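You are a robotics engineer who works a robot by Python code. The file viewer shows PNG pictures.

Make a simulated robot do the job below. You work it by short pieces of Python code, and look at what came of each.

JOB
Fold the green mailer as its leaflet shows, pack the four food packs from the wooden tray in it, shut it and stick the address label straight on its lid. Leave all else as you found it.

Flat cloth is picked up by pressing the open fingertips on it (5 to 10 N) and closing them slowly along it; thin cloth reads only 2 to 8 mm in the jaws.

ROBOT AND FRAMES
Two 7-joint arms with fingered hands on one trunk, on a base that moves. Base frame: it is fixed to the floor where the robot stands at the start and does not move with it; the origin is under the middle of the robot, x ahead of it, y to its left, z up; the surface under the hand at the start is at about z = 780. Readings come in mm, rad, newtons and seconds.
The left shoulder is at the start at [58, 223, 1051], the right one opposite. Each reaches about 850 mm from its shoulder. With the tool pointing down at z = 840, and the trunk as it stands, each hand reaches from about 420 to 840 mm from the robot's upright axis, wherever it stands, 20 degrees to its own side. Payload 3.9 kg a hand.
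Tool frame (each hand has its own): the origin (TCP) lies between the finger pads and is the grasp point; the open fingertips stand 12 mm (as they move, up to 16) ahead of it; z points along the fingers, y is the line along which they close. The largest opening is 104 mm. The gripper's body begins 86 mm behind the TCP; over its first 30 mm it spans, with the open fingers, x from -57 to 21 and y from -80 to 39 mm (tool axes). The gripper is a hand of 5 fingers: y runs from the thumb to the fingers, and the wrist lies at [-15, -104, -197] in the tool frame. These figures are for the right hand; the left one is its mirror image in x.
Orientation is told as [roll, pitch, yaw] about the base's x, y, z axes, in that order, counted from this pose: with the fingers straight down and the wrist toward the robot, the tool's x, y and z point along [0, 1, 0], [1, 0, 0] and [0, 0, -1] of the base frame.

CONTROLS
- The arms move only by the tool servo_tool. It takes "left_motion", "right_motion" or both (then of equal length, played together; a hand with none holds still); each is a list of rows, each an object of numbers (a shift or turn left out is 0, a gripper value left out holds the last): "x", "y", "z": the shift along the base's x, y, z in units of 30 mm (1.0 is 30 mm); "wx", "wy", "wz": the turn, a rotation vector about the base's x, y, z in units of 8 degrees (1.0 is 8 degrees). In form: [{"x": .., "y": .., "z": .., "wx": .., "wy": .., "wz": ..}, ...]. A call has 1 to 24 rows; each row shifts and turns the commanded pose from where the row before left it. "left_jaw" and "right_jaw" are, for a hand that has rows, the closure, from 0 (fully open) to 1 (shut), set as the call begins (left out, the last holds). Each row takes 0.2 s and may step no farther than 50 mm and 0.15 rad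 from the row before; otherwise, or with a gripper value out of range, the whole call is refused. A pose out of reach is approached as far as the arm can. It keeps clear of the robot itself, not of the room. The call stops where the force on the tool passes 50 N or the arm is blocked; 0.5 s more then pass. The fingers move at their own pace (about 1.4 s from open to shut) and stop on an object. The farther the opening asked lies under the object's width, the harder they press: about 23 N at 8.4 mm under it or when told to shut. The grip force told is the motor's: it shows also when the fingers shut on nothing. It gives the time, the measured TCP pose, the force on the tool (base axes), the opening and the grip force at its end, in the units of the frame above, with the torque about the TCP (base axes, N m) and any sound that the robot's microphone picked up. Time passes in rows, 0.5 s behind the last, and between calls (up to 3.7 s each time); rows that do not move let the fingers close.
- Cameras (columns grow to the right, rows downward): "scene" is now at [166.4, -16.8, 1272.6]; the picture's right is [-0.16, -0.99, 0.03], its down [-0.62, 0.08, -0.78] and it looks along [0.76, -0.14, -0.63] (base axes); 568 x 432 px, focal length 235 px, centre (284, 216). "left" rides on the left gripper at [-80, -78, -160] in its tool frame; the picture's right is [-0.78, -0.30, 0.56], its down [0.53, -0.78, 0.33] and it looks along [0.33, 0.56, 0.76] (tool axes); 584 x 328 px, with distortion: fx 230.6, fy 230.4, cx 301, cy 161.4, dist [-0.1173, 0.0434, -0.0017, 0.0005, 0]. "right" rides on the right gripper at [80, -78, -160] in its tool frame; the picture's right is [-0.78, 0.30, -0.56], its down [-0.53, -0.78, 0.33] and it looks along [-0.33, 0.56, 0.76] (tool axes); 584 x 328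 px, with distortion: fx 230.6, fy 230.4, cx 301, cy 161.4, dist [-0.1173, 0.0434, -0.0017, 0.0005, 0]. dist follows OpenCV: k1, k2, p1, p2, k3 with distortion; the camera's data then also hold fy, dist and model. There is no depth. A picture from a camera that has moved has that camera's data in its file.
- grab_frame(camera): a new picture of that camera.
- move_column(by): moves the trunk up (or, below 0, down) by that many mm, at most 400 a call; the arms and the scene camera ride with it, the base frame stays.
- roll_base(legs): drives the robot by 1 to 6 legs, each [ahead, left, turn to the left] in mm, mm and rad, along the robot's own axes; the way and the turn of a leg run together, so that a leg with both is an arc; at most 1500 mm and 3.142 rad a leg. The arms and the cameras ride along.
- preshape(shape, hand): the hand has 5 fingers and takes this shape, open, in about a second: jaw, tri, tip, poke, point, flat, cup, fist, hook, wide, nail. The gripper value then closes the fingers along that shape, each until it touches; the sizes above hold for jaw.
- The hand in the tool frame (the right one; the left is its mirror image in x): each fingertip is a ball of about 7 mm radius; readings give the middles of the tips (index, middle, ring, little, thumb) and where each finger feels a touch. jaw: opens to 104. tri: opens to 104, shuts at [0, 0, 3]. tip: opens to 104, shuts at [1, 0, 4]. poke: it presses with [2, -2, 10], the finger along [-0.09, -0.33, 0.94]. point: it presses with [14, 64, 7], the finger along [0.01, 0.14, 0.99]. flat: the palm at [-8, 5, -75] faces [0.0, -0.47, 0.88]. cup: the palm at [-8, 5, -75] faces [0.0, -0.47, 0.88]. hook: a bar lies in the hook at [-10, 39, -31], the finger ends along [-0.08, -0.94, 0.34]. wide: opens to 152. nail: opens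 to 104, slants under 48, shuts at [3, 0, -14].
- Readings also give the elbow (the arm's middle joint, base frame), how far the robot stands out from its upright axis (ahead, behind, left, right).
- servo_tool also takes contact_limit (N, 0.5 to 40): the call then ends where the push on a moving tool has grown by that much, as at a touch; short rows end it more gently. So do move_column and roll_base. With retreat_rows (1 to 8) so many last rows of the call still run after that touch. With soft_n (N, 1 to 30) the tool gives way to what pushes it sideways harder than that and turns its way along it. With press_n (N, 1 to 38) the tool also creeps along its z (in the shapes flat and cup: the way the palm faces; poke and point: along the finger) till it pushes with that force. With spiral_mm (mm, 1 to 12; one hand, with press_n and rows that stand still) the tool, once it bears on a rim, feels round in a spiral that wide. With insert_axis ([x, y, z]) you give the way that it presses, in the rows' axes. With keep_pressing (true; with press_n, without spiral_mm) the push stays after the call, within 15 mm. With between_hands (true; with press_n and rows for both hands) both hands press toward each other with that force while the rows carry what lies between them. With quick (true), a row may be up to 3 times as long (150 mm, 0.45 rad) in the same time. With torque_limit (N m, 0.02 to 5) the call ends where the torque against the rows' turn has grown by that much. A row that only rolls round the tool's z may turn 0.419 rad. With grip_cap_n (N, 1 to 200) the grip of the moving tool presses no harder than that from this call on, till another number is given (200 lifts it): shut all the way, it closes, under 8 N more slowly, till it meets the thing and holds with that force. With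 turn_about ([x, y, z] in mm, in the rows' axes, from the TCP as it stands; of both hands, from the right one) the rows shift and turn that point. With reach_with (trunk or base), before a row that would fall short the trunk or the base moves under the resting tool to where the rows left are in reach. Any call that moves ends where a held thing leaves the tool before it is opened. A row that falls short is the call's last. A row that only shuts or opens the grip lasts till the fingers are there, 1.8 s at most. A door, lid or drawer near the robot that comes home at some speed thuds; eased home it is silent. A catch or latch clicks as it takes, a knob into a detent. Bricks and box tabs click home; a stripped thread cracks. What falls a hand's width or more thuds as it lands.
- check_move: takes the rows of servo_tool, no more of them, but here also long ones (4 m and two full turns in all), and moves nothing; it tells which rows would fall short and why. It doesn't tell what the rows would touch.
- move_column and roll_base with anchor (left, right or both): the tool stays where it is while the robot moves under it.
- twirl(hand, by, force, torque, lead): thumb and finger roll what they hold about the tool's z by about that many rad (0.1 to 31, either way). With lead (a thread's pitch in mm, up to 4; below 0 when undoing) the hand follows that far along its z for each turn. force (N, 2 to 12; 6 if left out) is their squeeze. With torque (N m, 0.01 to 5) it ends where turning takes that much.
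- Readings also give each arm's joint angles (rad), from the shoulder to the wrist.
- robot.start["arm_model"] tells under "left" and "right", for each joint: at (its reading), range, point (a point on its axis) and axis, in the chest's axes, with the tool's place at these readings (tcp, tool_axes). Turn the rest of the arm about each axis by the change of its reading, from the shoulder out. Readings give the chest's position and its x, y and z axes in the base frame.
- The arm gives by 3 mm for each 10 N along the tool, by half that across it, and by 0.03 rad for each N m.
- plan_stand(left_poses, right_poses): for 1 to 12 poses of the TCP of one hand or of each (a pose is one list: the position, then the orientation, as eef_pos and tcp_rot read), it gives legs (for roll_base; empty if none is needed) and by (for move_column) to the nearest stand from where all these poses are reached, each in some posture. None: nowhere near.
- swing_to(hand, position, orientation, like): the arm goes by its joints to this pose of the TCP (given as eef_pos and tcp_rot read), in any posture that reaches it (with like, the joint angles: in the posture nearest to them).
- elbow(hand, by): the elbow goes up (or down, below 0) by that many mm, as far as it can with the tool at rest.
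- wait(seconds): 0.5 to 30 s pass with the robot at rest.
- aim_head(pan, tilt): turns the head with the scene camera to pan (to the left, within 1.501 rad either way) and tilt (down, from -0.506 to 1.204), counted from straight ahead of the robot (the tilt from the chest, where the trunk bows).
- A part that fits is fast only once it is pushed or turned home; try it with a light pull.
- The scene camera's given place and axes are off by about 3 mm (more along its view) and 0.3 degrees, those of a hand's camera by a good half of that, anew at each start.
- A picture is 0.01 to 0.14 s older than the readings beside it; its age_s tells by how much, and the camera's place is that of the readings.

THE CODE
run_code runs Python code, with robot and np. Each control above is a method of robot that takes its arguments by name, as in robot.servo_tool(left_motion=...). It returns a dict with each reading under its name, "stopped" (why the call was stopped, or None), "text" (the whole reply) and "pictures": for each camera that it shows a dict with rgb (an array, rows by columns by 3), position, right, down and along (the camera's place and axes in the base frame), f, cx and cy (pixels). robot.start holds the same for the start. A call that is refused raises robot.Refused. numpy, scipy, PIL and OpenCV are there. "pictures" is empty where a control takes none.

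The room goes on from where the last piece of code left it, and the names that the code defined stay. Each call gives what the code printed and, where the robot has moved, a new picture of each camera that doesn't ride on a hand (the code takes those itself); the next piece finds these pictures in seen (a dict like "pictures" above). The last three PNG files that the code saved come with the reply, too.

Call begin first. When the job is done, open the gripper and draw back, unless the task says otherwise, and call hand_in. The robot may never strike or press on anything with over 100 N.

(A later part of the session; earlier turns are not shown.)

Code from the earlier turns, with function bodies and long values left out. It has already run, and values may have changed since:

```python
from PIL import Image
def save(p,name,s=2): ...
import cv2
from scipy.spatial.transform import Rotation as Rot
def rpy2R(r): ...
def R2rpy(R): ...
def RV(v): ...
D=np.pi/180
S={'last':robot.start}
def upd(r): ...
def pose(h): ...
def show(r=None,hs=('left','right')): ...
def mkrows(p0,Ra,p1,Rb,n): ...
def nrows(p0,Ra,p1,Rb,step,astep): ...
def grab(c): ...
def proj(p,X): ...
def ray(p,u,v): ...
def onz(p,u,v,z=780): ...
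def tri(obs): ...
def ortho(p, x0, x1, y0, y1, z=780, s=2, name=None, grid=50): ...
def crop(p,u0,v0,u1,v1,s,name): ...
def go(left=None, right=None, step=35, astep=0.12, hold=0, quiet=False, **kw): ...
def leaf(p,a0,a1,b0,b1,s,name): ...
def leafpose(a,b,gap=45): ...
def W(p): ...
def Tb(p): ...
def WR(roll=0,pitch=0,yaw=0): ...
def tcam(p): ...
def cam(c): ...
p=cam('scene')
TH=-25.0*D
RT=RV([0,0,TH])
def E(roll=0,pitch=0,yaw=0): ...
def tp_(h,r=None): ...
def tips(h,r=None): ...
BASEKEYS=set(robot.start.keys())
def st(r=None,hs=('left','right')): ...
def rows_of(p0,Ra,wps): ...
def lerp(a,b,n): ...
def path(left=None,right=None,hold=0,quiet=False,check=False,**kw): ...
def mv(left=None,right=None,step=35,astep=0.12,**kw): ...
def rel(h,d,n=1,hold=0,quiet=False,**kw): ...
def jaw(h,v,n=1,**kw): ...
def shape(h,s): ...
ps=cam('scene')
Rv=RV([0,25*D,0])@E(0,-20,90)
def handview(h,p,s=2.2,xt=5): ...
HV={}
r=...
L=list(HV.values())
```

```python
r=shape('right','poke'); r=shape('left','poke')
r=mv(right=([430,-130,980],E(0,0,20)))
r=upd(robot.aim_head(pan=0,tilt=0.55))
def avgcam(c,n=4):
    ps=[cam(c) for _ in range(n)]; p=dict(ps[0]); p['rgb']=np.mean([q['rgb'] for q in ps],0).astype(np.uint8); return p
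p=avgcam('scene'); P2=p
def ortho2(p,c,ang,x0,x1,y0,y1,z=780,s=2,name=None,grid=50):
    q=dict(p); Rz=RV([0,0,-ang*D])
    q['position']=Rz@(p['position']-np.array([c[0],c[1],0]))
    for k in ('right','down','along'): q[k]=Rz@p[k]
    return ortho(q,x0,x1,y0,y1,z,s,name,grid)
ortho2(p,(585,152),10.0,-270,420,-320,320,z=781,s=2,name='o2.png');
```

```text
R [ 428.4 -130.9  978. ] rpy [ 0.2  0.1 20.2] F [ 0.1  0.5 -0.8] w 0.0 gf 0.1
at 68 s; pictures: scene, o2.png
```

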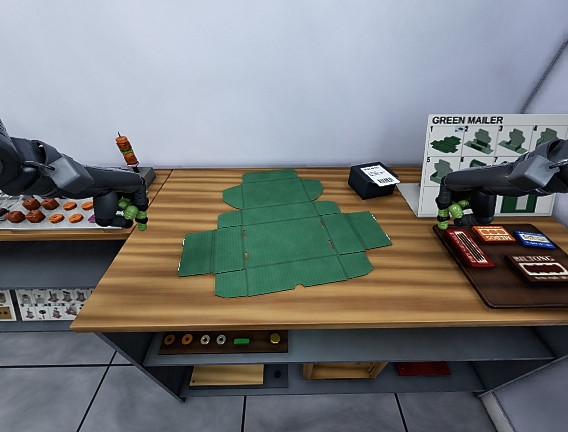

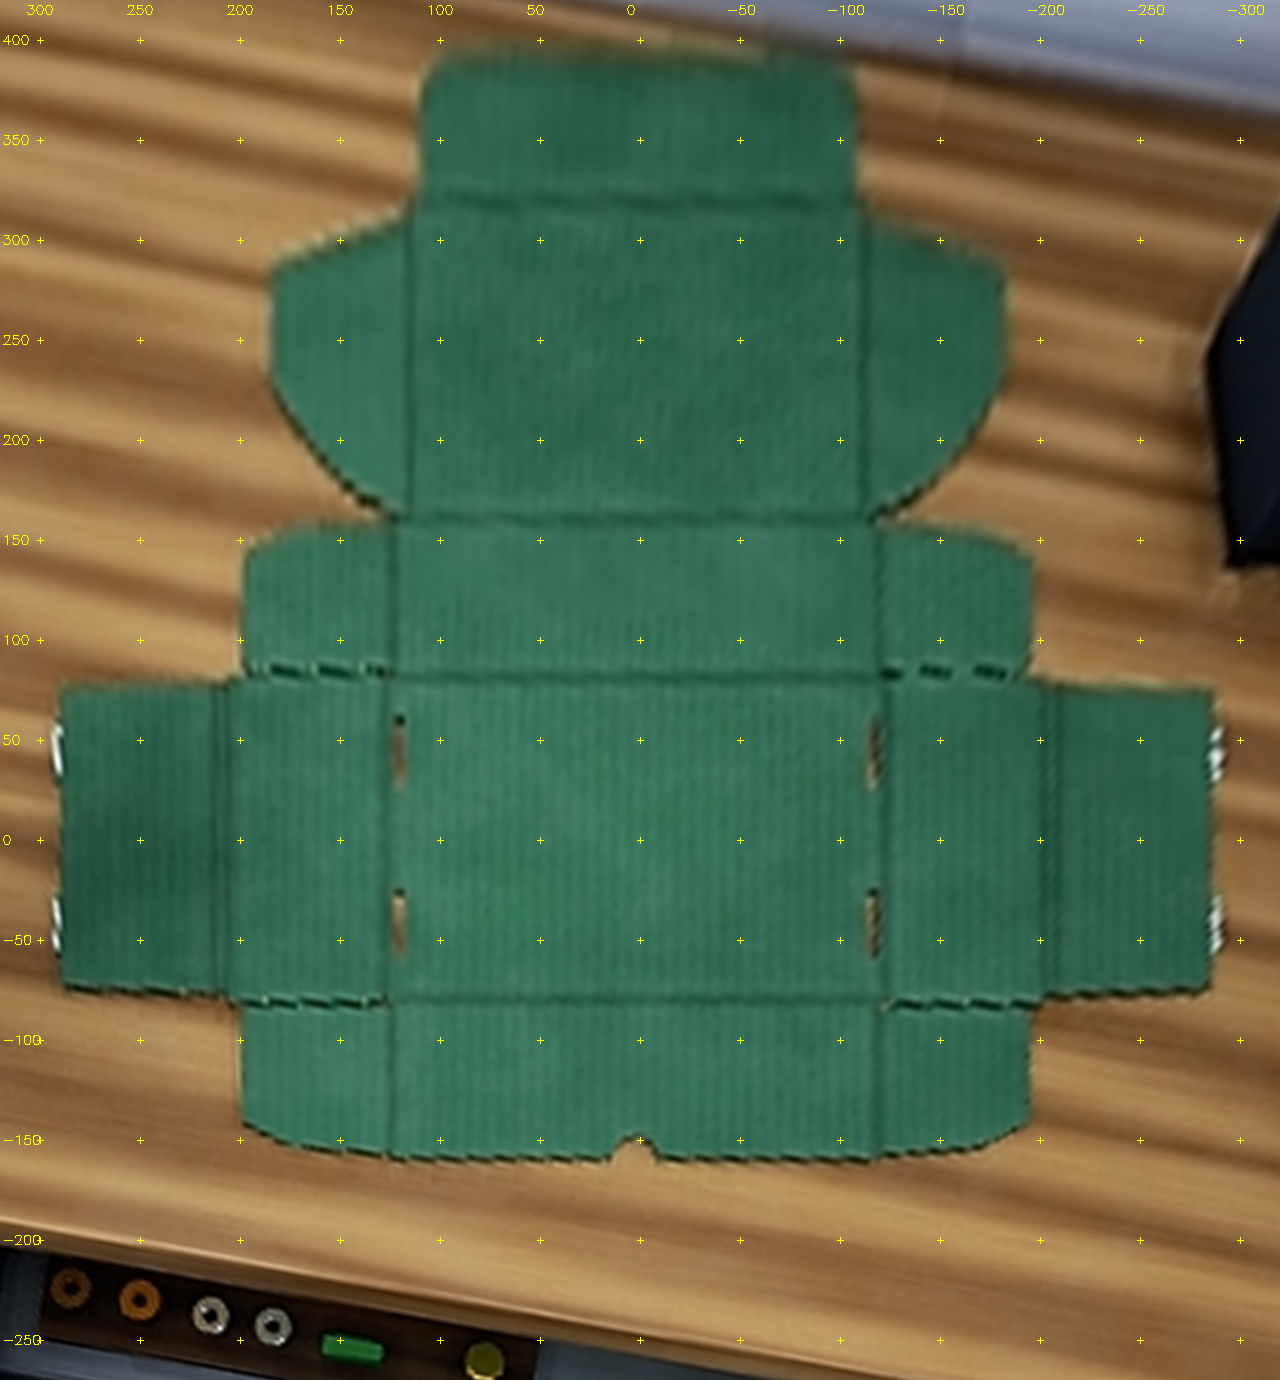

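```python
BX={'c':np.array([585.3,154.1]),'a':10.0}
def B(x,y,z=0):
    return np.array([*BX['c'],780.])+RV([0,0,BX['a']*D])@np.array([x,y,z],float)
def toB(p): return RV([0,0,-BX['a']*D])@(np.array(p,float)-np.array([*BX['c'],780.]))
def BE(roll=0,pitch=0,yaw=0): return RV([0,0,BX['a']*D])@E(roll,pitch,yaw)
def at(h,P,R,k=0):
    # TCP pose that puts fingertip k's centre at P
    return (np.array(P,float)-R@np.array(S['last'][h+'_fingertips'][k]),R)
r=mv(left=at('left',B(-20,90,60),BE(0,0,-40)),right=at('right',B(-20,-90,60),BE(0,0,40)))
r=mv(left=at('left',B(-20,90,22),BE(0,0,-40)),right=at('right',B(-20,-90,22),BE(0,0,40)),hold=2)
print(tips('left')[0],tips('right')[0])
for h in ('left','right'):
    r=rel(h,[0,0,-22],n=11,contact_limit=2.0); print(tips(h)[0])
print(r['text'])
```

```text
L [552.6 241.6 841.2] rpy [  0.3  -0.1 -29.9] F [ 0.1  0.8 -0.6] w 0.1 gf 0.0
R [582.7  60.6 844. ] rpy [-0.3 -0.2 49.5] F [ 0.4 -0.7  0.1] w 0.0 gf 0.0
L [552.9 241.8 805.6] rpy [ -0.3   0.3 -29.9] F [-0.2 -0.3  0.3] w 0.1 gf 0.1
R [583.4  58.8 805.3] rpy [ 0.1  0.1 50.2] F [-0.  -0.1  0.8] w 0.0 gf 0.1
   left_mean force : [-0.26, -0.32, -0.2]
   right_mean force : [-0.48, -0.22, -0.11]
[551.076 239.28  802.82 ] [581.854  61.112 801.601]
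STOPPED: stopped in row 8 (left hand): the force on the tool changed by as much as was asked; the commanded pose now lies on the row's line, as far along as the tool got
L [552.7 243.  794.7] rpy [ -0.3   0.3 -29.9] F [-0.9  0.1  0. ] w 0.1 gf 0.0
   stopped in row 8 (left hand) : the force on the tool changed by as much as was asked; the commanded pose now lies on the row's line, as far along as the tool got
[550.231 241.648 791.122]
STOPPED: stopped in row 8 (right hand): the force on the tool changed by as much as was asked; the commanded pose now lies on the row's line, as far along as the tool got
R [584.5  58.7 794.8] rpy [ 0.1  0.2 50.2] F [-0.1 -0.2  0. ] w 0.0 gf 0.1
   stopped in row 8 (right hand) : the force on the tool changed by as much as was asked; the commanded pose now lies on the row's line, as far along as the tool got
[580.922  59.154 792.411]
time_s: 75.9
left_eef_pos: [603.5, -13.3, 794.7]
left_tcp_rot: [-0.007, 0.003, -0.96]
left_wrist_force: [0.4, 0.0, -0.5]
left_ft_torque: [-0.02, -0.06, 0.02]
left_width: 0.1
left_finger_force: 0.3
left_shape: poke
left_fingertips: [[-2.4, -1.4, 3.6], [9.4, -3.7, -46.7], [24.2, -6.7, -54.7], [37.6, -8.9, -62.2], [-6.2, -2.5, -40.7]]
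left_joint angles: [1.553, 0.599, -1.485, 1.614, 1.073, -1.002, 0.607]
left_elbow: [502.7, 378.4, 998.8]
right_eef_pos: [554.5, -193.8, 794.8]
right_tcp_rot: [0.001, 0.004, 0.44]
right_wrist_force: [-0.2, -0.1, 0.0]
right_ft_torque: [0.02, 0.0, 0.01]
right_width: 0.0
right_finger_force: 0.1
right_shape: poke
right_fingertips: [[3.0, -1.9, 2.4], [-8.7, -4.5, -47.0], [-25.6, -6.8, -55.8], [-36.7, -9.2, -61.5], [5.9, -3.7, -40.8]]
right_joint angles: [1.216, 0.431, -0.826, 1.325, 1.131, -1.265, -0.276]
right_elbow: [171.5, -280.9, 908.9]
right joints allow a turn about the tool's z of: [2.618, -1.047]
trunk travel left (down, up): [-175.0, 217.0]
robot x, y, heading: [27.7, 174.3, -0.445]
stands out: [695.0, 423.0, 460.0, 427.0]
chest position: [49.2, 164.3, 1056.3]
chest axes: [[0.8877, -0.4278, -0.1703], [0.4342, 0.9008, -0.0001], [0.1534, -0.0739, 0.9854]]
head pan, tilt: [0.0, 0.55]
stopped in row 8 (right hand): the force on the tool changed by as much as was asked; the commanded pose now lies on the row's line, as far along as the tool got
at 76 s; pictures: scene
```

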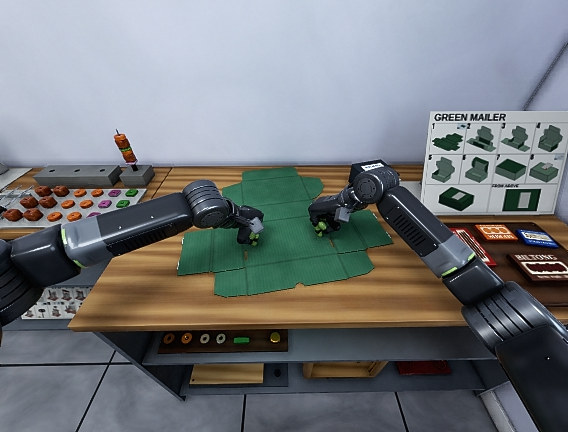

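```python
def st(r=None,hs=('left','right')):
    r=r or S['last']
    if r.get('stopped'): print('STOPPED:',r['stopped'][:110])
    for h in hs:
        p,R=tp_(h,r); f=r.get(h+'_mean force',r[h+'_wrist_force'])
        print(h[0].upper(),np.round(p,1),'rpy',np.round(R2rpy(R)/D,1),'F',np.round(Tb(f),1),'w',r[h+'_width'],'gf',r[h+'_finger_force'])
    for k in r:
        if k not in BASEKEYS and 'joints allow' not in k and 'mean force' not in k and not k.startswith('stopped'): print('  ',k,':',r[k])
def both(dl,dr,n=1,hold=0,**kw):
    a=W(dl)/30/n;b=W(dr)/30/n
    r=upd(robot.servo_tool(left_motion=[dict(x=a[0],y=a[1],z=a[2])]*n+[dict(x=0)]*hold,right_motion=[dict(x=b[0],y=b[1],z=b[2])]*n+[dict(x=0)]*hold,**kw)); st(r); return r
for i in range(3):
    r=both([0,0,-1],[0,0,-1],hold=2); print(tips('left')[0],tips('right')[0])
    if min(r['left_mean force'][2],r['right_mean force'][2])>3: break
```

```text
L [552.4 242.9 794.7] rpy [ -0.4   0.1 -29.9] F [-0.1  0.3  2.4] w 0.1 gf 0.2
R [584.2  58.5 794.9] rpy [ 0.1  0.1 50.1] F [ 0.1 -0.3  1.1] w 0.0 gf 0.0
   left_touch : [[-5.0, 3.0, 9.6], None, None, None, None]
   right_touch : [[5.1, 1.1, 11.1], None, None, None, None]
[549.97  241.511 791.118] [581.194  58.92  791.706]
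L [550.9 242.2 793. ] rpy [ -0.4   0.1 -29.9] F [-0.7  0.6  4.8] w 0.1 gf 0.1
R [583.8  58.9 794.7] rpy [ 0.1  0.1 50.2] F [-0.  -0.6  3.3] w 0.0 gf 0.0
   left_touch : [[-5.0, 3.2, 10.4], None, None, None, None]
   right_touch : [[5.0, 3.3, 11.0], None, None, None, None]
[551.146 239.697 790.413] [580.801  59.282 791.506]
at 79 s; pictures: scene
```

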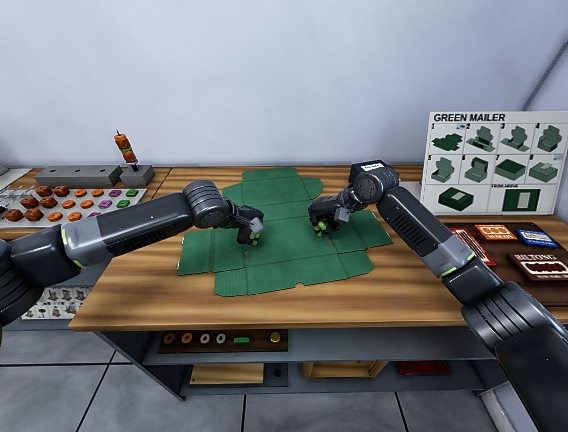

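```python
def relrows(d,w,n):
    dp=W(d)/30/n; dw=W(np.array(w,float))/8/n
    return [dict(x=dp[0],y=dp[1],z=dp[2],wx=dw[0],wy=dw[1],wz=dw[2]) for _ in range(n)]
def slide2(c1,a1,n=12,**kw):
    da=a1-BX['a']; Rz=RV([0,0,da*D]); c0=np.array([*BX['c'],0]); c1_=np.array([*c1,0])
    M={}
    for h in ('left','right'):
        p=tp_(h)[0]; M[h+'_motion']=relrows(c1_+Rz@(p-c0)-p,[0,0,da],n)+[dict(x=0)]*2
    r=upd(robot.servo_tool(**M,**kw)); st(r); BX['c']=np.array(c1,float); BX['a']=a1
slide2([530,160],0.0)
def blank_lines():
    L=[]
    def pl(pts): L.append(np.array(pts,float))
    pl([(-80.5,-125),(80.5,-125),(80.5,125),(-80.5,125),(-80.5,-125)])
    for s in (1,-1):
        pl([(-80,s*125),(-79,s*204),(-75,s*288),(75,s*288),(79,s*204),(80,s*125)])
        pl([(-83,s*122),(-83,s*197),(-142,s*197),(-156,s*170),(-160.5,s*122),(-160.5,0)])
        pl([(83,s*122),(83,s*197),(142,s*197),(156,s*170),(160,s*122),(160,0)])
    return L
def overlay(p,lines,s=2,name='ov.png',box=None,col=(255,0,255)):
    im=cv2.resize(p['rgb'],None,fx=s,fy=s,interpolation=cv2.INTER_CUBIC)
    for l in lines:
        l=np.array(l,float); pts=np.vstack([np.linspace(l[i],l[i+1],8) for i in range(len(l)-1)])
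        uv=(proj(p,pts)+0.5)*s-0.5
        cv2.polylines(im,[np.round(uv*16).astype(np.int32)],False,col,1,cv2.LINE_AA,4)
    if box: im=im[int(box[1]*s):int(box[3]*s),int(box[0]*s):int(box[2]*s)]
    if name: Image.fromarray(im).save(name)
    return im
p=cam('scene')
overlay(p,[[B(x,y,2.5) for x,y in l] for l in blank_lines()],4,box=(150,150,430,350));
```

```text
L [513.1 252.9 793.6] rpy [ -0.4  -0.1 -39.9] F [-1.  -0.1  1.3] w 0.1 gf 0.1
R [510.7  66.6 792.1] rpy [-0.1  0.2 40.1] F [ 0.2 -0.2  1.1] w 0.0 gf 0.0
   left_touch : [[-4.7, 1.8, 9.9], None, None, None, None]
   right_touch : [[6.0, -0.7, 10.2], None, None, None, None]
at 82 s; pictures: scene, ov.png
```

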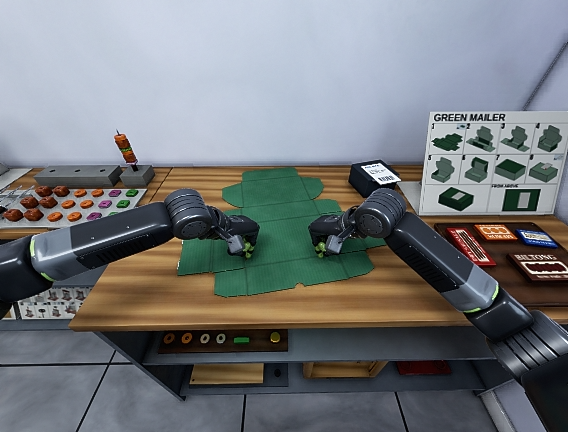

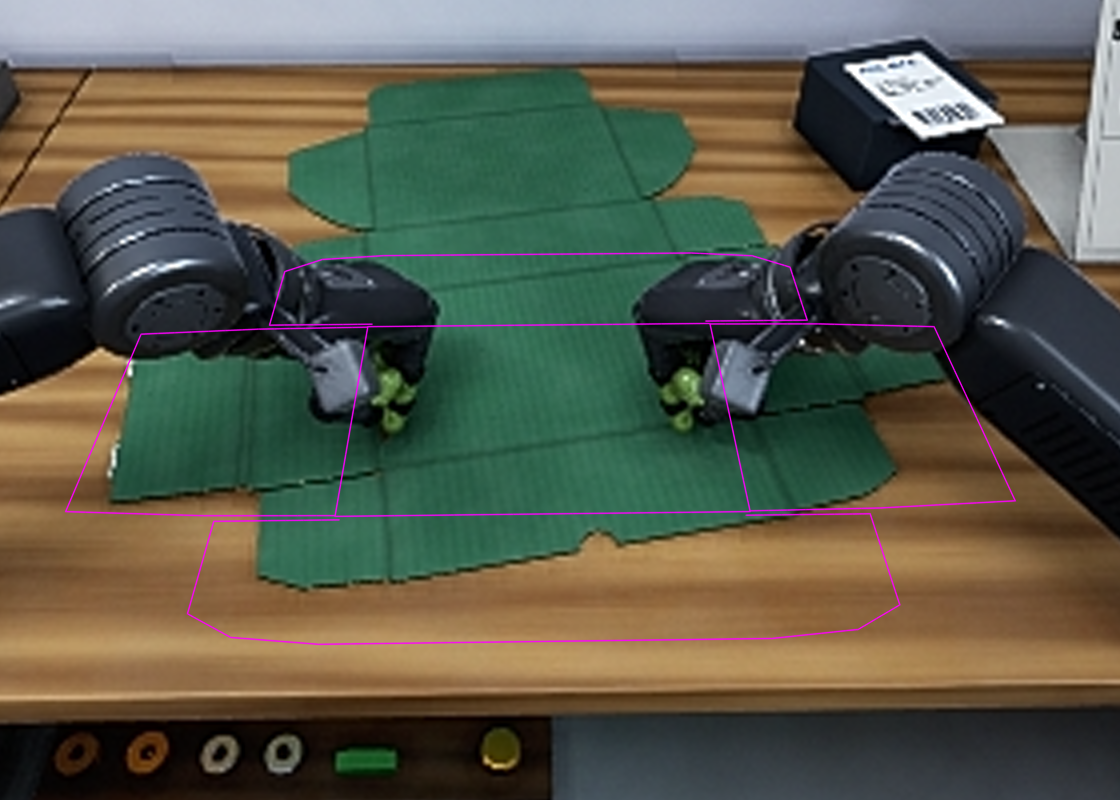

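```python
BX={'c':np.array([585.3,154.1]),'a':10.0}
r=both([0,0,0],[0,0,0],n=6,press_n=6); print(tips('left')[0],tips('right')[0],r['left_fingertips'][0])
slide2([570,155],7.0,n=8,press_n=6); print(tips('left')[0],tips('right')[0],S['last']['left_fingertips'][0])
p=cam('scene')
overlay(p,[[B(x,y,2.5) for x,y in l] for l in blank_lines()],4,box=(150,150,430,350));
```

```text
L [512.9 253.2 793.8] rpy [ -0.3  -0.2 -39.9] F [-0.5  0.4  6.3] w 0.1 gf 0.1
R [510.2  66.9 793.4] rpy [-0.1 -0.2 40.2] F [-0.9 -0.9  6.2] w 0.0 gf 0.0
   left_touch : [[-4.6, 2.5, 10.3], None, None, None, None]
   right_touch : [[4.5, 2.7, 9.8], None, None, None, None]
[510.756 251.249 790.815] [506.7    67.836 790.588] [-2.8, -0.4, 3.0]
L [504.3 257.  794.4] rpy [ -0.2   0.1 -42.7] F [ 1.7 -0.4  4.9] w 0.1 gf 0.1
R [492.7  70.9 793.1] rpy [-0.1 -0.1 37. ] F [1.3 0.4 4.2] w 0.0 gf 0.0
   left_touch : [[-5.3, 5.7, 11.5], None, None, None, None]
   right_touch : [[4.8, 2.1, 11.4], None, None, None, None]
[504.475 254.824 790.604] [490.336  71.7   790.394] [-1.5, 1.6, 3.8]
at 87 s; pictures: scene, ov.png
```

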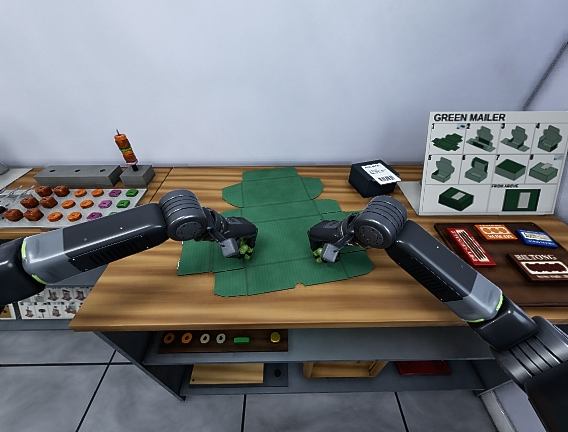

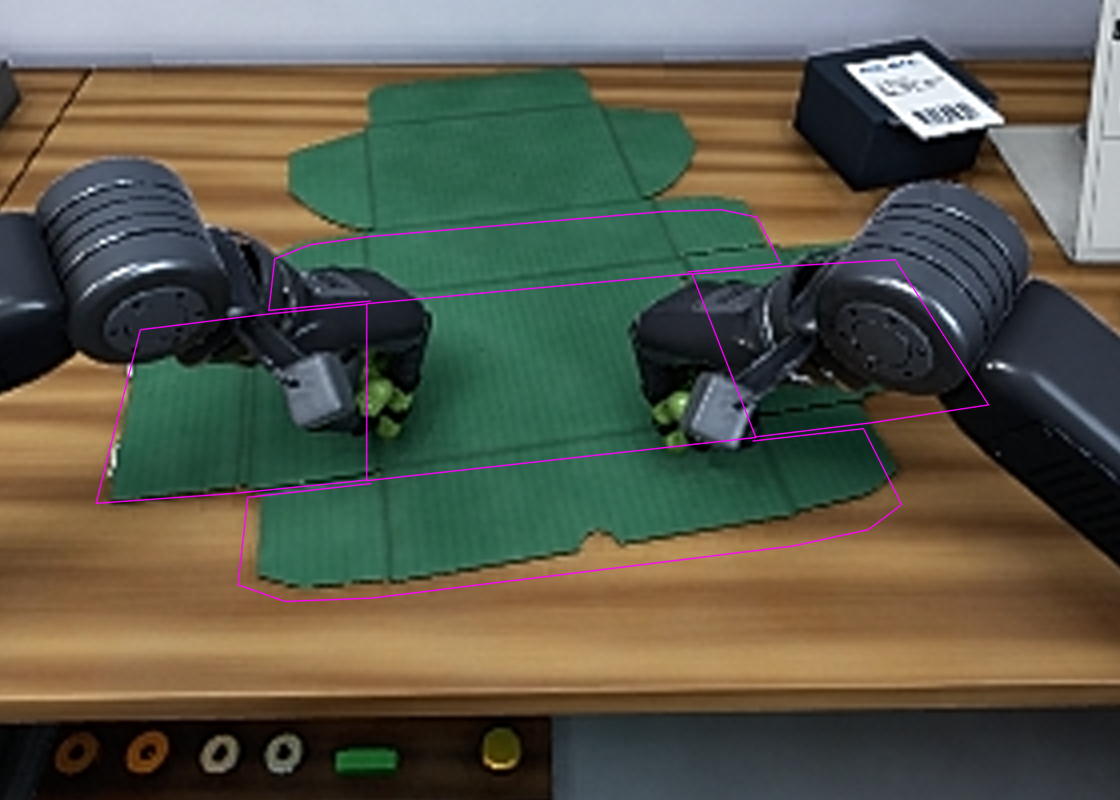

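```python
BX={'c':np.array([585.3,154.1]),'a':10.0}
r=both([0,0,50],[0,0,50],n=3)
r=mv(left=([470,310,860],BE(0,0,-30)),right=([500,0,860],BE(0,0,30)))
shape('left','flat'); shape('right','flat')
print(S['last']['left_fingertips'],S['last']['right_fingertips'])
r=mv(left=at('left',B(10,85,40),BE(0,0,-30),1),right=at('right',B(10,-85,40),BE(0,0,30),1))
r=mv(left=at('left',B(10,85,15),BE(0,0,-30),1),right=at('right',B(10,-85,15),BE(0,0,30),1),hold=2)
r=both([0,0,0],[0,0,0],n=8,press_n=4); print(tips('left'),tips('right'))
```

```text
L [503.2 257.7 842.9] rpy [ -0.4   0.2 -42.8] F [ 0.5 -0.2  0.2] w 0.1 gf 0.1
R [492.   72.7 843. ] rpy [-0.1  0.2 37.1] F [ 0.9  1.2 -0.3] w 0.0 gf 0.0
L [470.5 310.8 859.9] rpy [  0.1  -0.3 -20.3] F [0.3 1.2 0.6] w 0.1 gf 0.1
R [499.8  -1.4 858.8] rpy [ 0.1  0.  40.2] F [-0.  -0.7 -0.1] w 0.0 gf 0.1
[[-11.1, 93.1, -20.4], [11.1, 107.0, -18.8], [31.9, 95.4, -20.8], [54.8, 75.0, -36.0], [-41.6, 56.5, -46.6]] [[10.3, 91.5, -18.0], [-10.7, 99.8, -13.2], [-33.5, 93.8, -20.5], [-55.5, 67.7, -29.1], [44.6, 54.5, -45.5]]
L [474.7 264.6 801.3] rpy [ -0.1   0.2 -19.7] F [ 0.  -0.1 -0.8] w 0.1 gf 0.0
R [525.3  14.9 805.3] rpy [ 0.1  0.  40.2] F [-0.9  0.3  0.6] w 96.1 gf 0.0
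L [476.7 264.7 776.2] rpy [  0.2  -0.2 -20.3] F [ 0.4 -0.3 -0.5] w 0.1 gf 0.0
R [520.7  14.  778.5] rpy [ 0.  -0.1 39.6] F [ 0.4  0.4 -0.1] w 96.1 gf 0.1
L [472.6 268.4 765.4] rpy [  0.1  -0.5 -20.1] F [ 0.4 -0.1  1. ] w 0.1 gf 0.0
R [516.3  10.9 767. ] rpy [-0.  -0.3 39.6] F [-0.1  0.1  0.3] w 96.1 gf 0.1
   left_touch : [[-11.2, 95.3, -15.5], [11.6, 107.7, -15.8], None, None, None]
   right_touch : [None, [-10.5, 107.8, -15.9], None, None, None]
[[558.326 225.444 788.437]
 [577.291 240.853 788.892]
 [575.859 265.984 789.048]
 [561.517 294.013 802.183]
 [510.832 211.607 812.921]] [[583.099  81.278 792.679]
 [605.565  70.132 788.64 ]
 [612.535  48.004 791.388]
 [609.744  17.037 803.257]
 [533.675  77.163 813.735]]
at 96 s; pictures: scene
```

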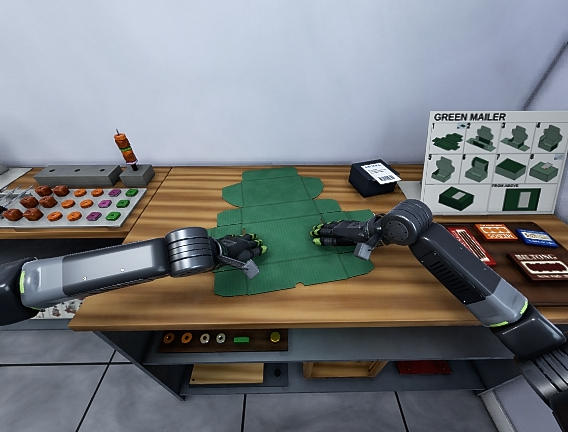

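```python
r=both([0,0,0],[0,0,0],n=10,press_n=4); print(tips('left')[1],tips('right')[1])
slide2([570,155],7.0,n=8,press_n=4); print(tips('left')[1],tips('right')[1])
p=cam('scene')
overlay(p,[[B(x,y,2.5) for x,y in l] for l in blank_lines()],4,box=(150,150,430,350));
```

```text
L [472.6 268.6 765.5] rpy [  0.3  -1.2 -20.3] F [1.  0.  3.5] w 0.1 gf 0.1
R [516.6  10.3 765.6] rpy [-0.1 -0.9 39.6] F [0.8 0.6 3.4] w 96.1 gf 0.0
   left_touch : [None, [11.2, 105.8, -14.9], None, None, None]
   right_touch : [None, [-10.2, 106.5, -14.5], None, None, None]
[576.105 242.5   788.092] [603.894  70.501 787.397]
L [463.4 275.4 768. ] rpy [  0.1  -0.6 -22.9] F [1.3 0.2 3.7] w 0.1 gf 0.1
R [494.2  14.3 768.7] rpy [-0.1 -0.6 36.3] F [ 0.8 -0.6  3.3] w 96.1 gf 0.0
   left_touch : [None, [10.9, 105.8, -14.2], None, None, None]
   right_touch : [None, [-10.1, 105.5, -13.6], None, None, None]
[564.931 243.96  788.279] [585.335  68.869 788.685]
at 101 s; pictures: scene, ov.png
```

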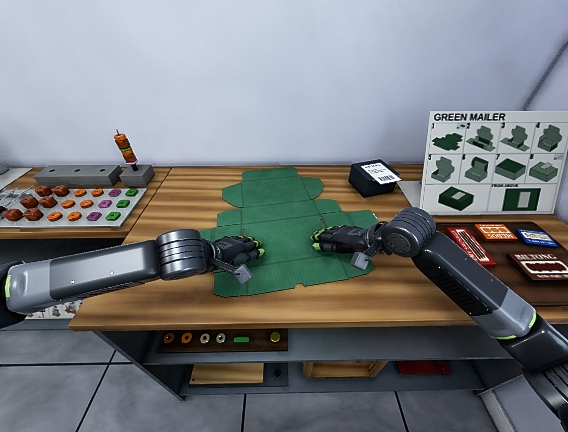

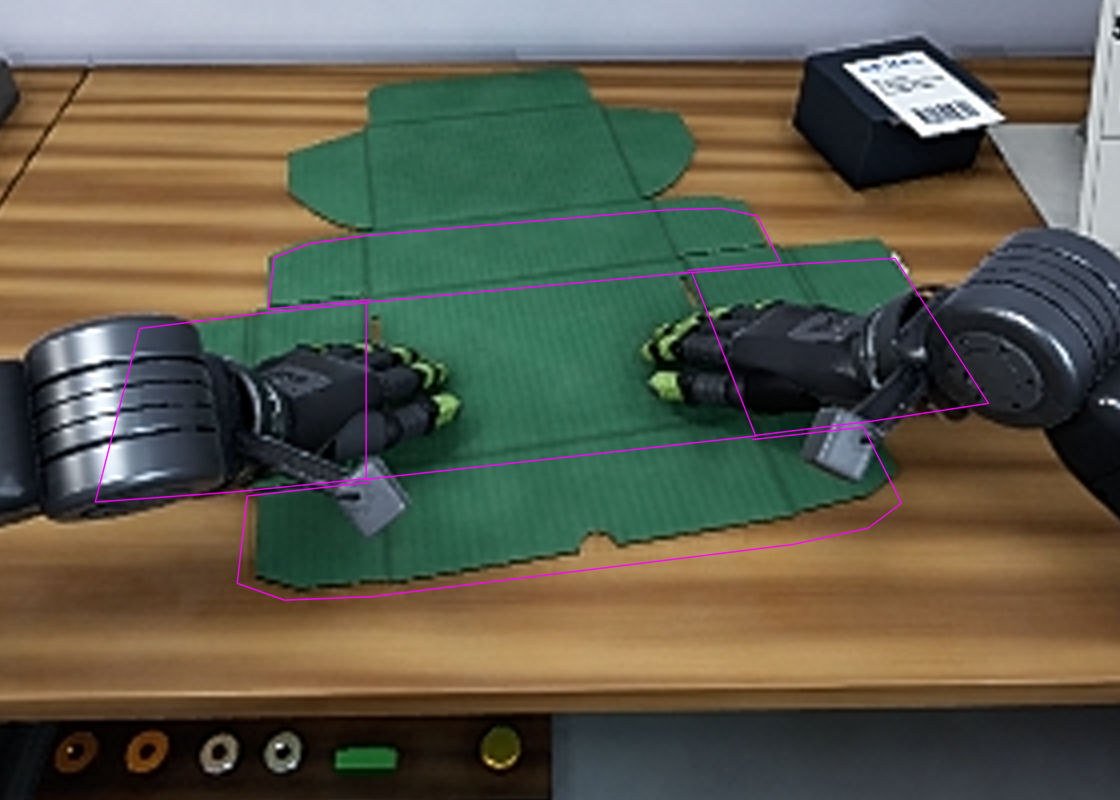

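```python
BX={'c':np.array([585.3,154.1]),'a':10.0}
r=both([0,0,60],[0,0,60],n=3)
def shape(h,s,j=None):
    r=upd(robot.preshape(shape=s,hand=h))
    r=upd(robot.servo_tool(**{h+'_motion':[dict(x=0)]*5},**({} if j is None else {h+'_jaw':j})))
    return r
r=mv(left=([480,300,880],None),right=([410,-40,860],BE(0,0,0)))
shape('right','nail',0.55); print(S['last']['right_fingertips'],S['last']['right_width'])
r=mv(right=([410,-40,785],BE(0,0,0)),hold=2)
r=rel('right',[0,0,-20],n=10,contact_limit=2)
r=rel('right',[0,0,0],n=6,press_n=3); print(tips('right'),r['right_fingertips'])
save(cam('right'),'right.png')
```

```text
L [463.6 274.5 826.1] rpy [  0.2   0.1 -23. ] F [ 0.4 -0.6 -0.1] w 0.1 gf 0.0
R [493.8  13.7 825.9] rpy [-0.1 -0.1 36.6] F [-0.2  0.7 -0.4] w 96.1 gf 0.0
L [478.9 300.1 880.5] rpy [  0.1   0.1 -23. ] F [-0.5 -0.3  0.2] w 0.1 gf 0.0
R [411.8 -39.7 860.1] rpy [-0.1 -0.3  9.9] F [-0.4 -0.5 -0.3] w 96.1 gf 0.0
[[1.2, 29.9, -13.5], [-9.4, -3.3, -47.6], [-24.9, -7.8, -55.4], [-37.8, -8.3, -60.4], [1.4, -30.7, -14.7]] 44.8
R [410.3 -39.4 786.5] rpy [ 0.   0.1 10. ] F [ 0.1  0.4 -0.2] w 44.8 gf 0.1
STOPPED: stopped in row 8 (right hand): the force on the tool changed by as much as was asked; the commanded pose now l
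R [408.4 -40.4 773.9] rpy [ 0.   0.1 10. ] F [-0.3  0.6  0.1] w 45.1 gf 0.1
   right_touch : [None, None, None, None, [-3.3, -25.9, -5.7]]
R [408.3 -40.9 773.8] rpy [ 0.   0.2 10. ] F [-0.4 -0.4  3. ] w 46.4 gf 0.1
   right_touch : [[4.7, 27.4, -6.7], None, None, None, [-2.0, -25.1, -6.1]]
[[437.611 -34.456 787.18 ]
 [406.904 -50.661 821.413]
 [405.207 -66.703 829.231]
 [406.985 -79.489 834.233]
 [377.811 -44.846 788.323]] [[1.2, 29.9, -13.5], [-9.4, -3.3, -47.6], [-24.9, -7.8, -55.4], [-37.8, -8.3, -60.4], [1.4, -30.8, -14.4]]
at 112 s; pictures: scene, right.png
```

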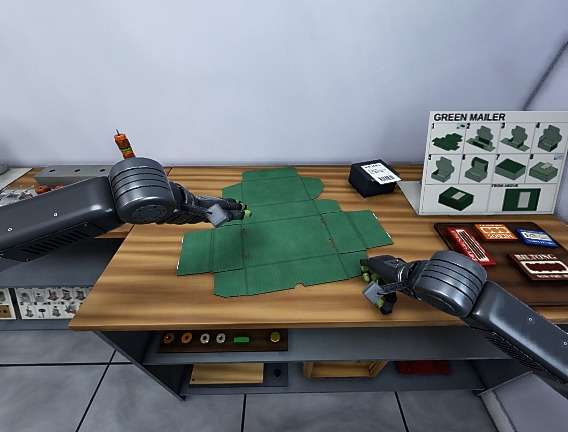

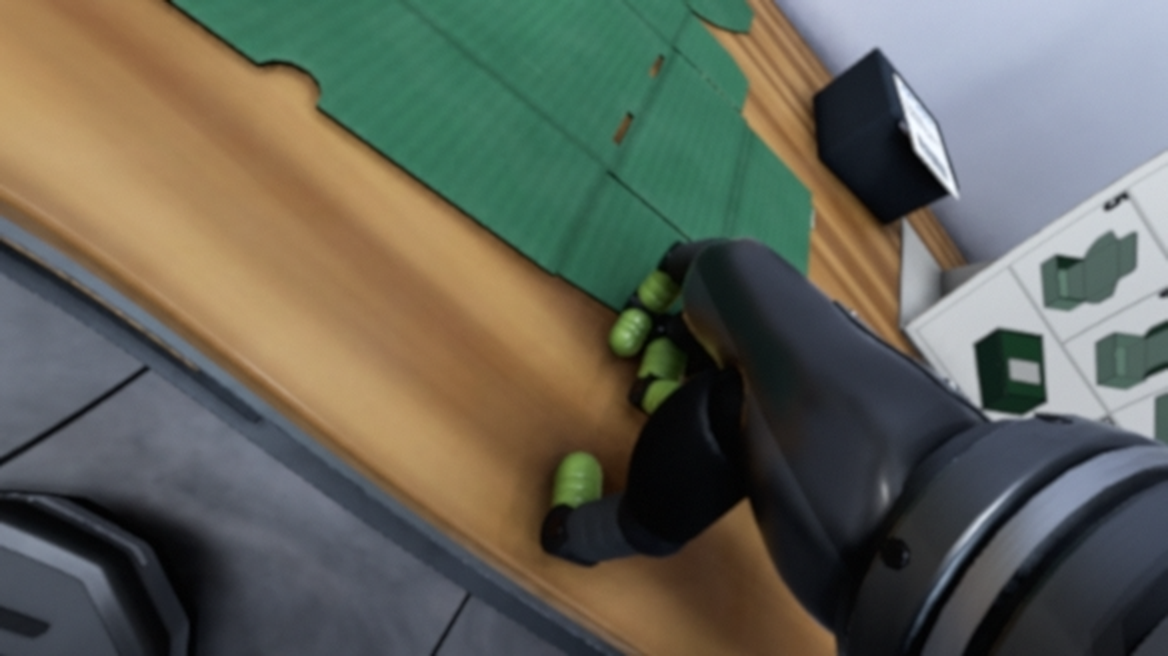

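```python
r=rel('right',[0,0,25],n=2,quiet=True)
shape('left','poke',0)
r=mv(left=at('left',B(-30,60,50),BE(0,0,-55)),quiet=True)
r=mv(left=at('left',B(-30,60,16),BE(0,0,-55)),quiet=True)
r=rel('left',[0,0,0],n=8,press_n=8,keep_pressing=True)
Rn=BE(0,-4,10)
r=mv(right=at('right',B(-175,-60,30),Rn,4),quiet=True)
r=mv(right=at('right',B(-175,-60,13),Rn,4),hold=2)
r=rel('right',[0,0,0],n=8,press_n=2); print(toB(tips('right')[4]),toB(tips('right')[0]))
pr=cam('right'); overlay(pr,[[B(x,y,2) for x,y in l] for l in blank_lines()[:3]],2);
```

```text
L [547.7 213.  794.8] rpy [ -0.1  -0.4 -44.7] F [ 1.1 -0.8  6. ] w 0.1 gf 0.1
   left_still pressing with : 8
   left_touch : [[-5.1, 4.3, 10.4], None, None, None, None]
R [453.4  74.8 780.1] rpy [ 0.1 -3.8 20.1] F [-0.1 -0.  -0. ] w 47.1 gf 0.1
   left_still pressing with : 8
   left_touch : [[-4.7, 2.7, 9.8], None, None, None, None]
R [453.7  74.3 776.7] rpy [ 0.1 -3.8 20.1] F [ 0.1 -0.1  0.6] w 46.5 gf 0.0
   left_still pressing with : 8
   left_touch : [[-4.8, 3.8, 10.5], None, None, None, None]
   right_touch : [None, None, None, None, [-2.9, -25.4, -5.9]]
[-174.771  -60.645    9.238] [-115.164  -49.485   12.145]
at 124 s; pictures: scene, ov.png
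```

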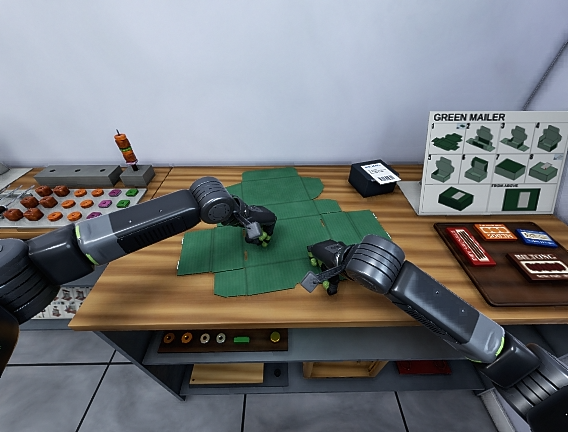

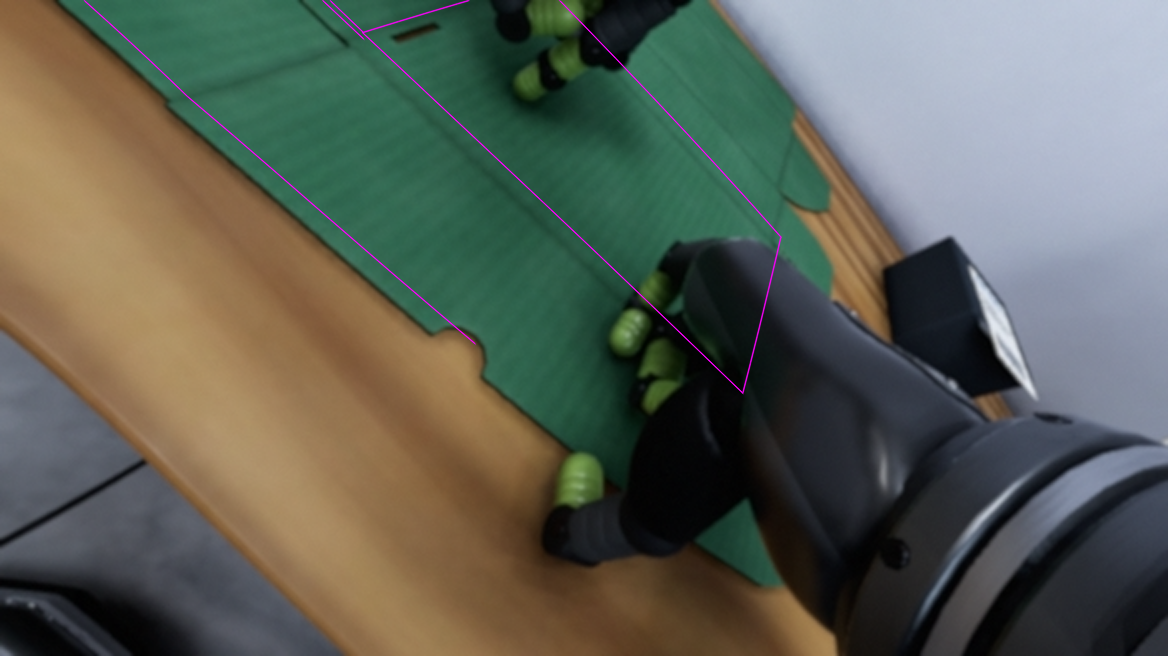

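```python
def Bd(x,y,z): return RV([0,0,BX['a']*D])@np.array([x,y,z],float)
def toBd(v): return RV([0,0,-BX['a']*D])@np.array(v,float)
def Fm(h,r=None):
    r=r or S['last']; return toBd(Tb(r.get(h+'_mean force',r[h+'_wrist_force'])))
r=rel('right',[0,0,-0.8],hold=2,quiet=True); print(Fm('right'))
for i in range(6):
    r=rel('right',Bd(1.5,0,0),hold=3,quiet=True)
    print(toB(tips('right')[4]),Fm('right'),Fm('left'),r.get('right_touch'))
    if Fm('right')[0]<-3: break
pr=cam('right'); crop(pr,200,130,400,310,5,'c.png')
```

```text
[-1.129 -0.23   4.   ]
[-172.753  -58.51     8.504] [-1.804 -0.763  4.5  ] [-1.769  1.503  8.61 ] [None, None, None, None, [-2.1, -25.9, -5.7]]
[-172.044  -60.007    8.606] [-1.883 -0.701  4.38 ] [-2.717  1.912  9.12 ] [None, None, None, None, [-2.4, -26.4, -6.2]]
[-171.743  -60.009    7.489] [-2.453 -0.657  4.13 ] [-2.273  1.762  9.46 ] [None, None, None, None, [-0.4, -26.3, -6.7]]
[-170.706  -59.628    7.089] [-4.653 -0.098  4.69 ] [-0.482  0.409  9.39 ] [None, None, None, None, [-1.4, -25.8, -5.8]]
at 129 s; pictures: scene, c.png
```

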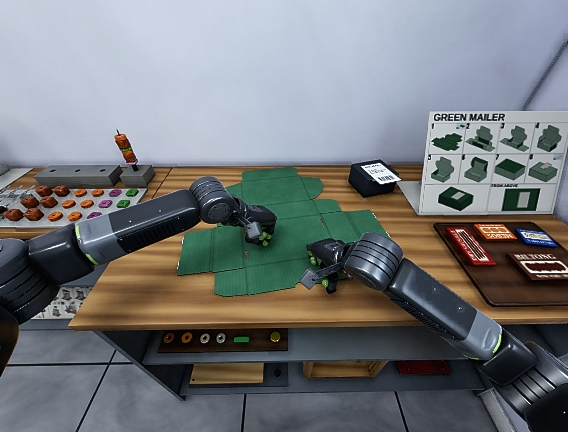

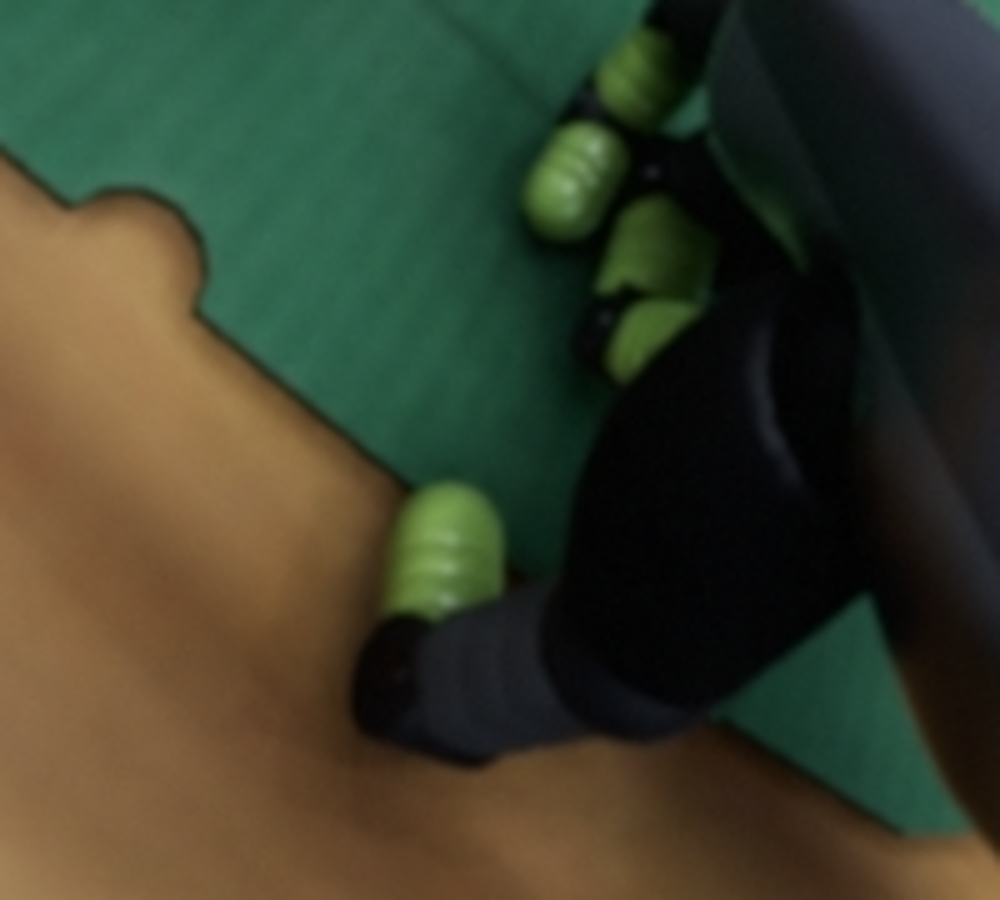

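```python
for i in range(5):
    r=rel('right',Bd(0.3,0,1.5),hold=3,quiet=True)
    print(toB(tips('right')[4]),Fm('right'),Fm('left'),r.get('right_touch'))
pr=cam('right'); crop(pr,100,30,400,310,3.5,'c.png')
```

```text
[-169.986  -60.307    7.625] [-4.204 -0.153  2.66 ] [ 1.802 -0.697  8.31 ] [None, None, None, None, [-0.8, -25.5, -8.4]]
[-168.736  -58.711    9.182] [-0.983 -0.388 -0.25 ] [ 0.279 -0.733  4.88 ] None
[-169.343  -59.807    9.282] [-1.016 -0.034 -0.44 ] [-1.138 -0.005  8.52 ] [None, None, None, None, [-1.0, -26.8, -6.8]]
[-168.647  -58.263   12.447] [-0.945  0.244 -1.07 ] [-1.784  0.94   9.23 ] [None, None, None, None, [-1.9, -25.9, -7.1]]
[-168.421  -60.76    12.622] [-0.358 -0.324 -0.55 ] [-1.799  0.957  9.23 ] None
at 134 s; pictures: scene, c.png
```

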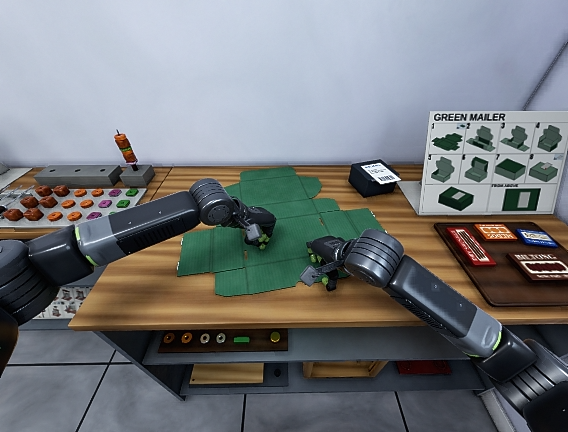

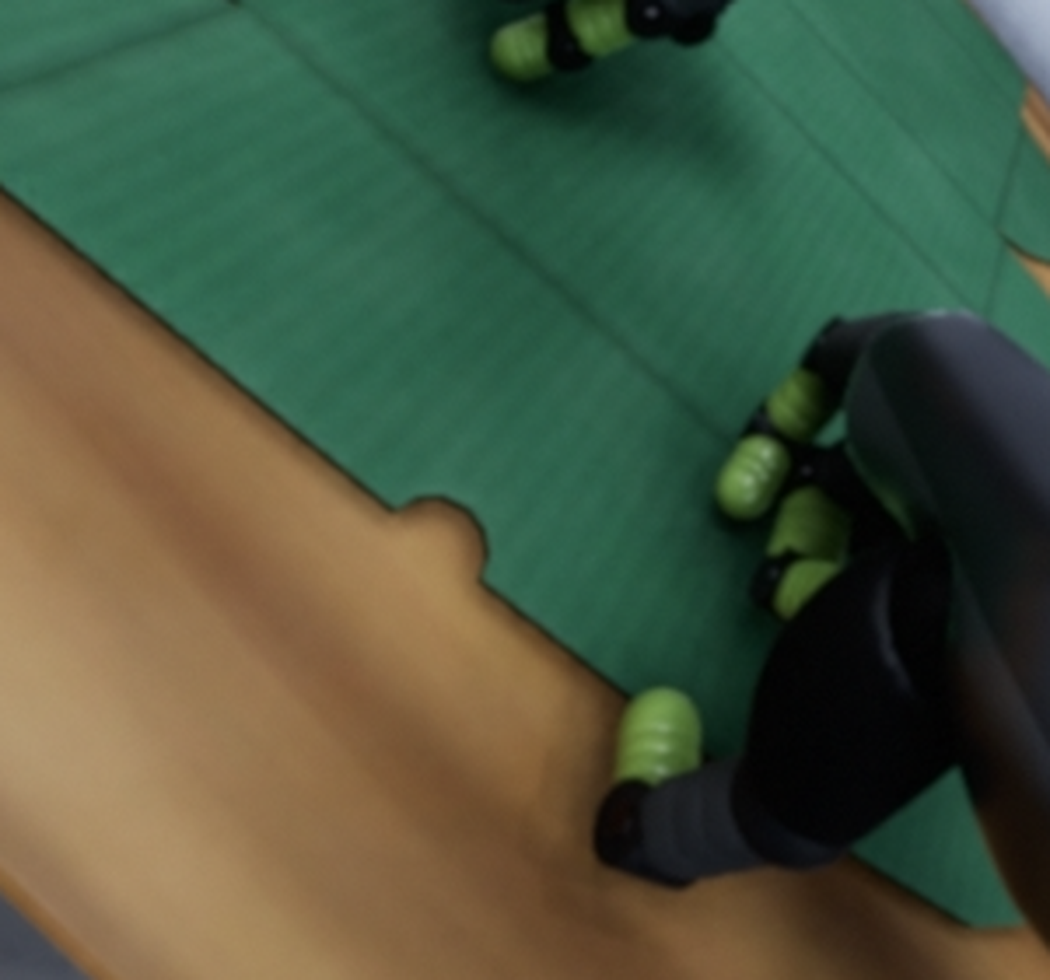

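```python
for i in range(5):
    r=rel('right',Bd(0.8,0,2.5),hold=3,quiet=True)
    print(toB(tips('right')[4]),Fm('right'),Fm('left'),r.get('right_touch'))
pr=cam('right'); crop(pr,0,0,400,310,3,'c.png')
```

```text
[-166.976  -59.57    15.764] [ 0.134 -0.306  0.14 ] [-1.449  1.351  9.38 ] None
[-166.325  -59.293   18.464] [0.236 0.239 0.01 ] [-1.232  0.581  9.14 ] None
[-165.14   -59.079   20.964] [-0.165  0.266 -0.08 ] [-1.391  0.942  9.65 ] None
[-163.897  -59.47    23.264] [ 0.136  0.264 -0.24 ] [-1.831  1.269  9.64 ] None
[-164.766  -59.703   26.264] [ 0.206 -0.307  0.28 ] [-1.22   1.423  9.56 ] None
at 139 s; pictures: scene, c.png
```

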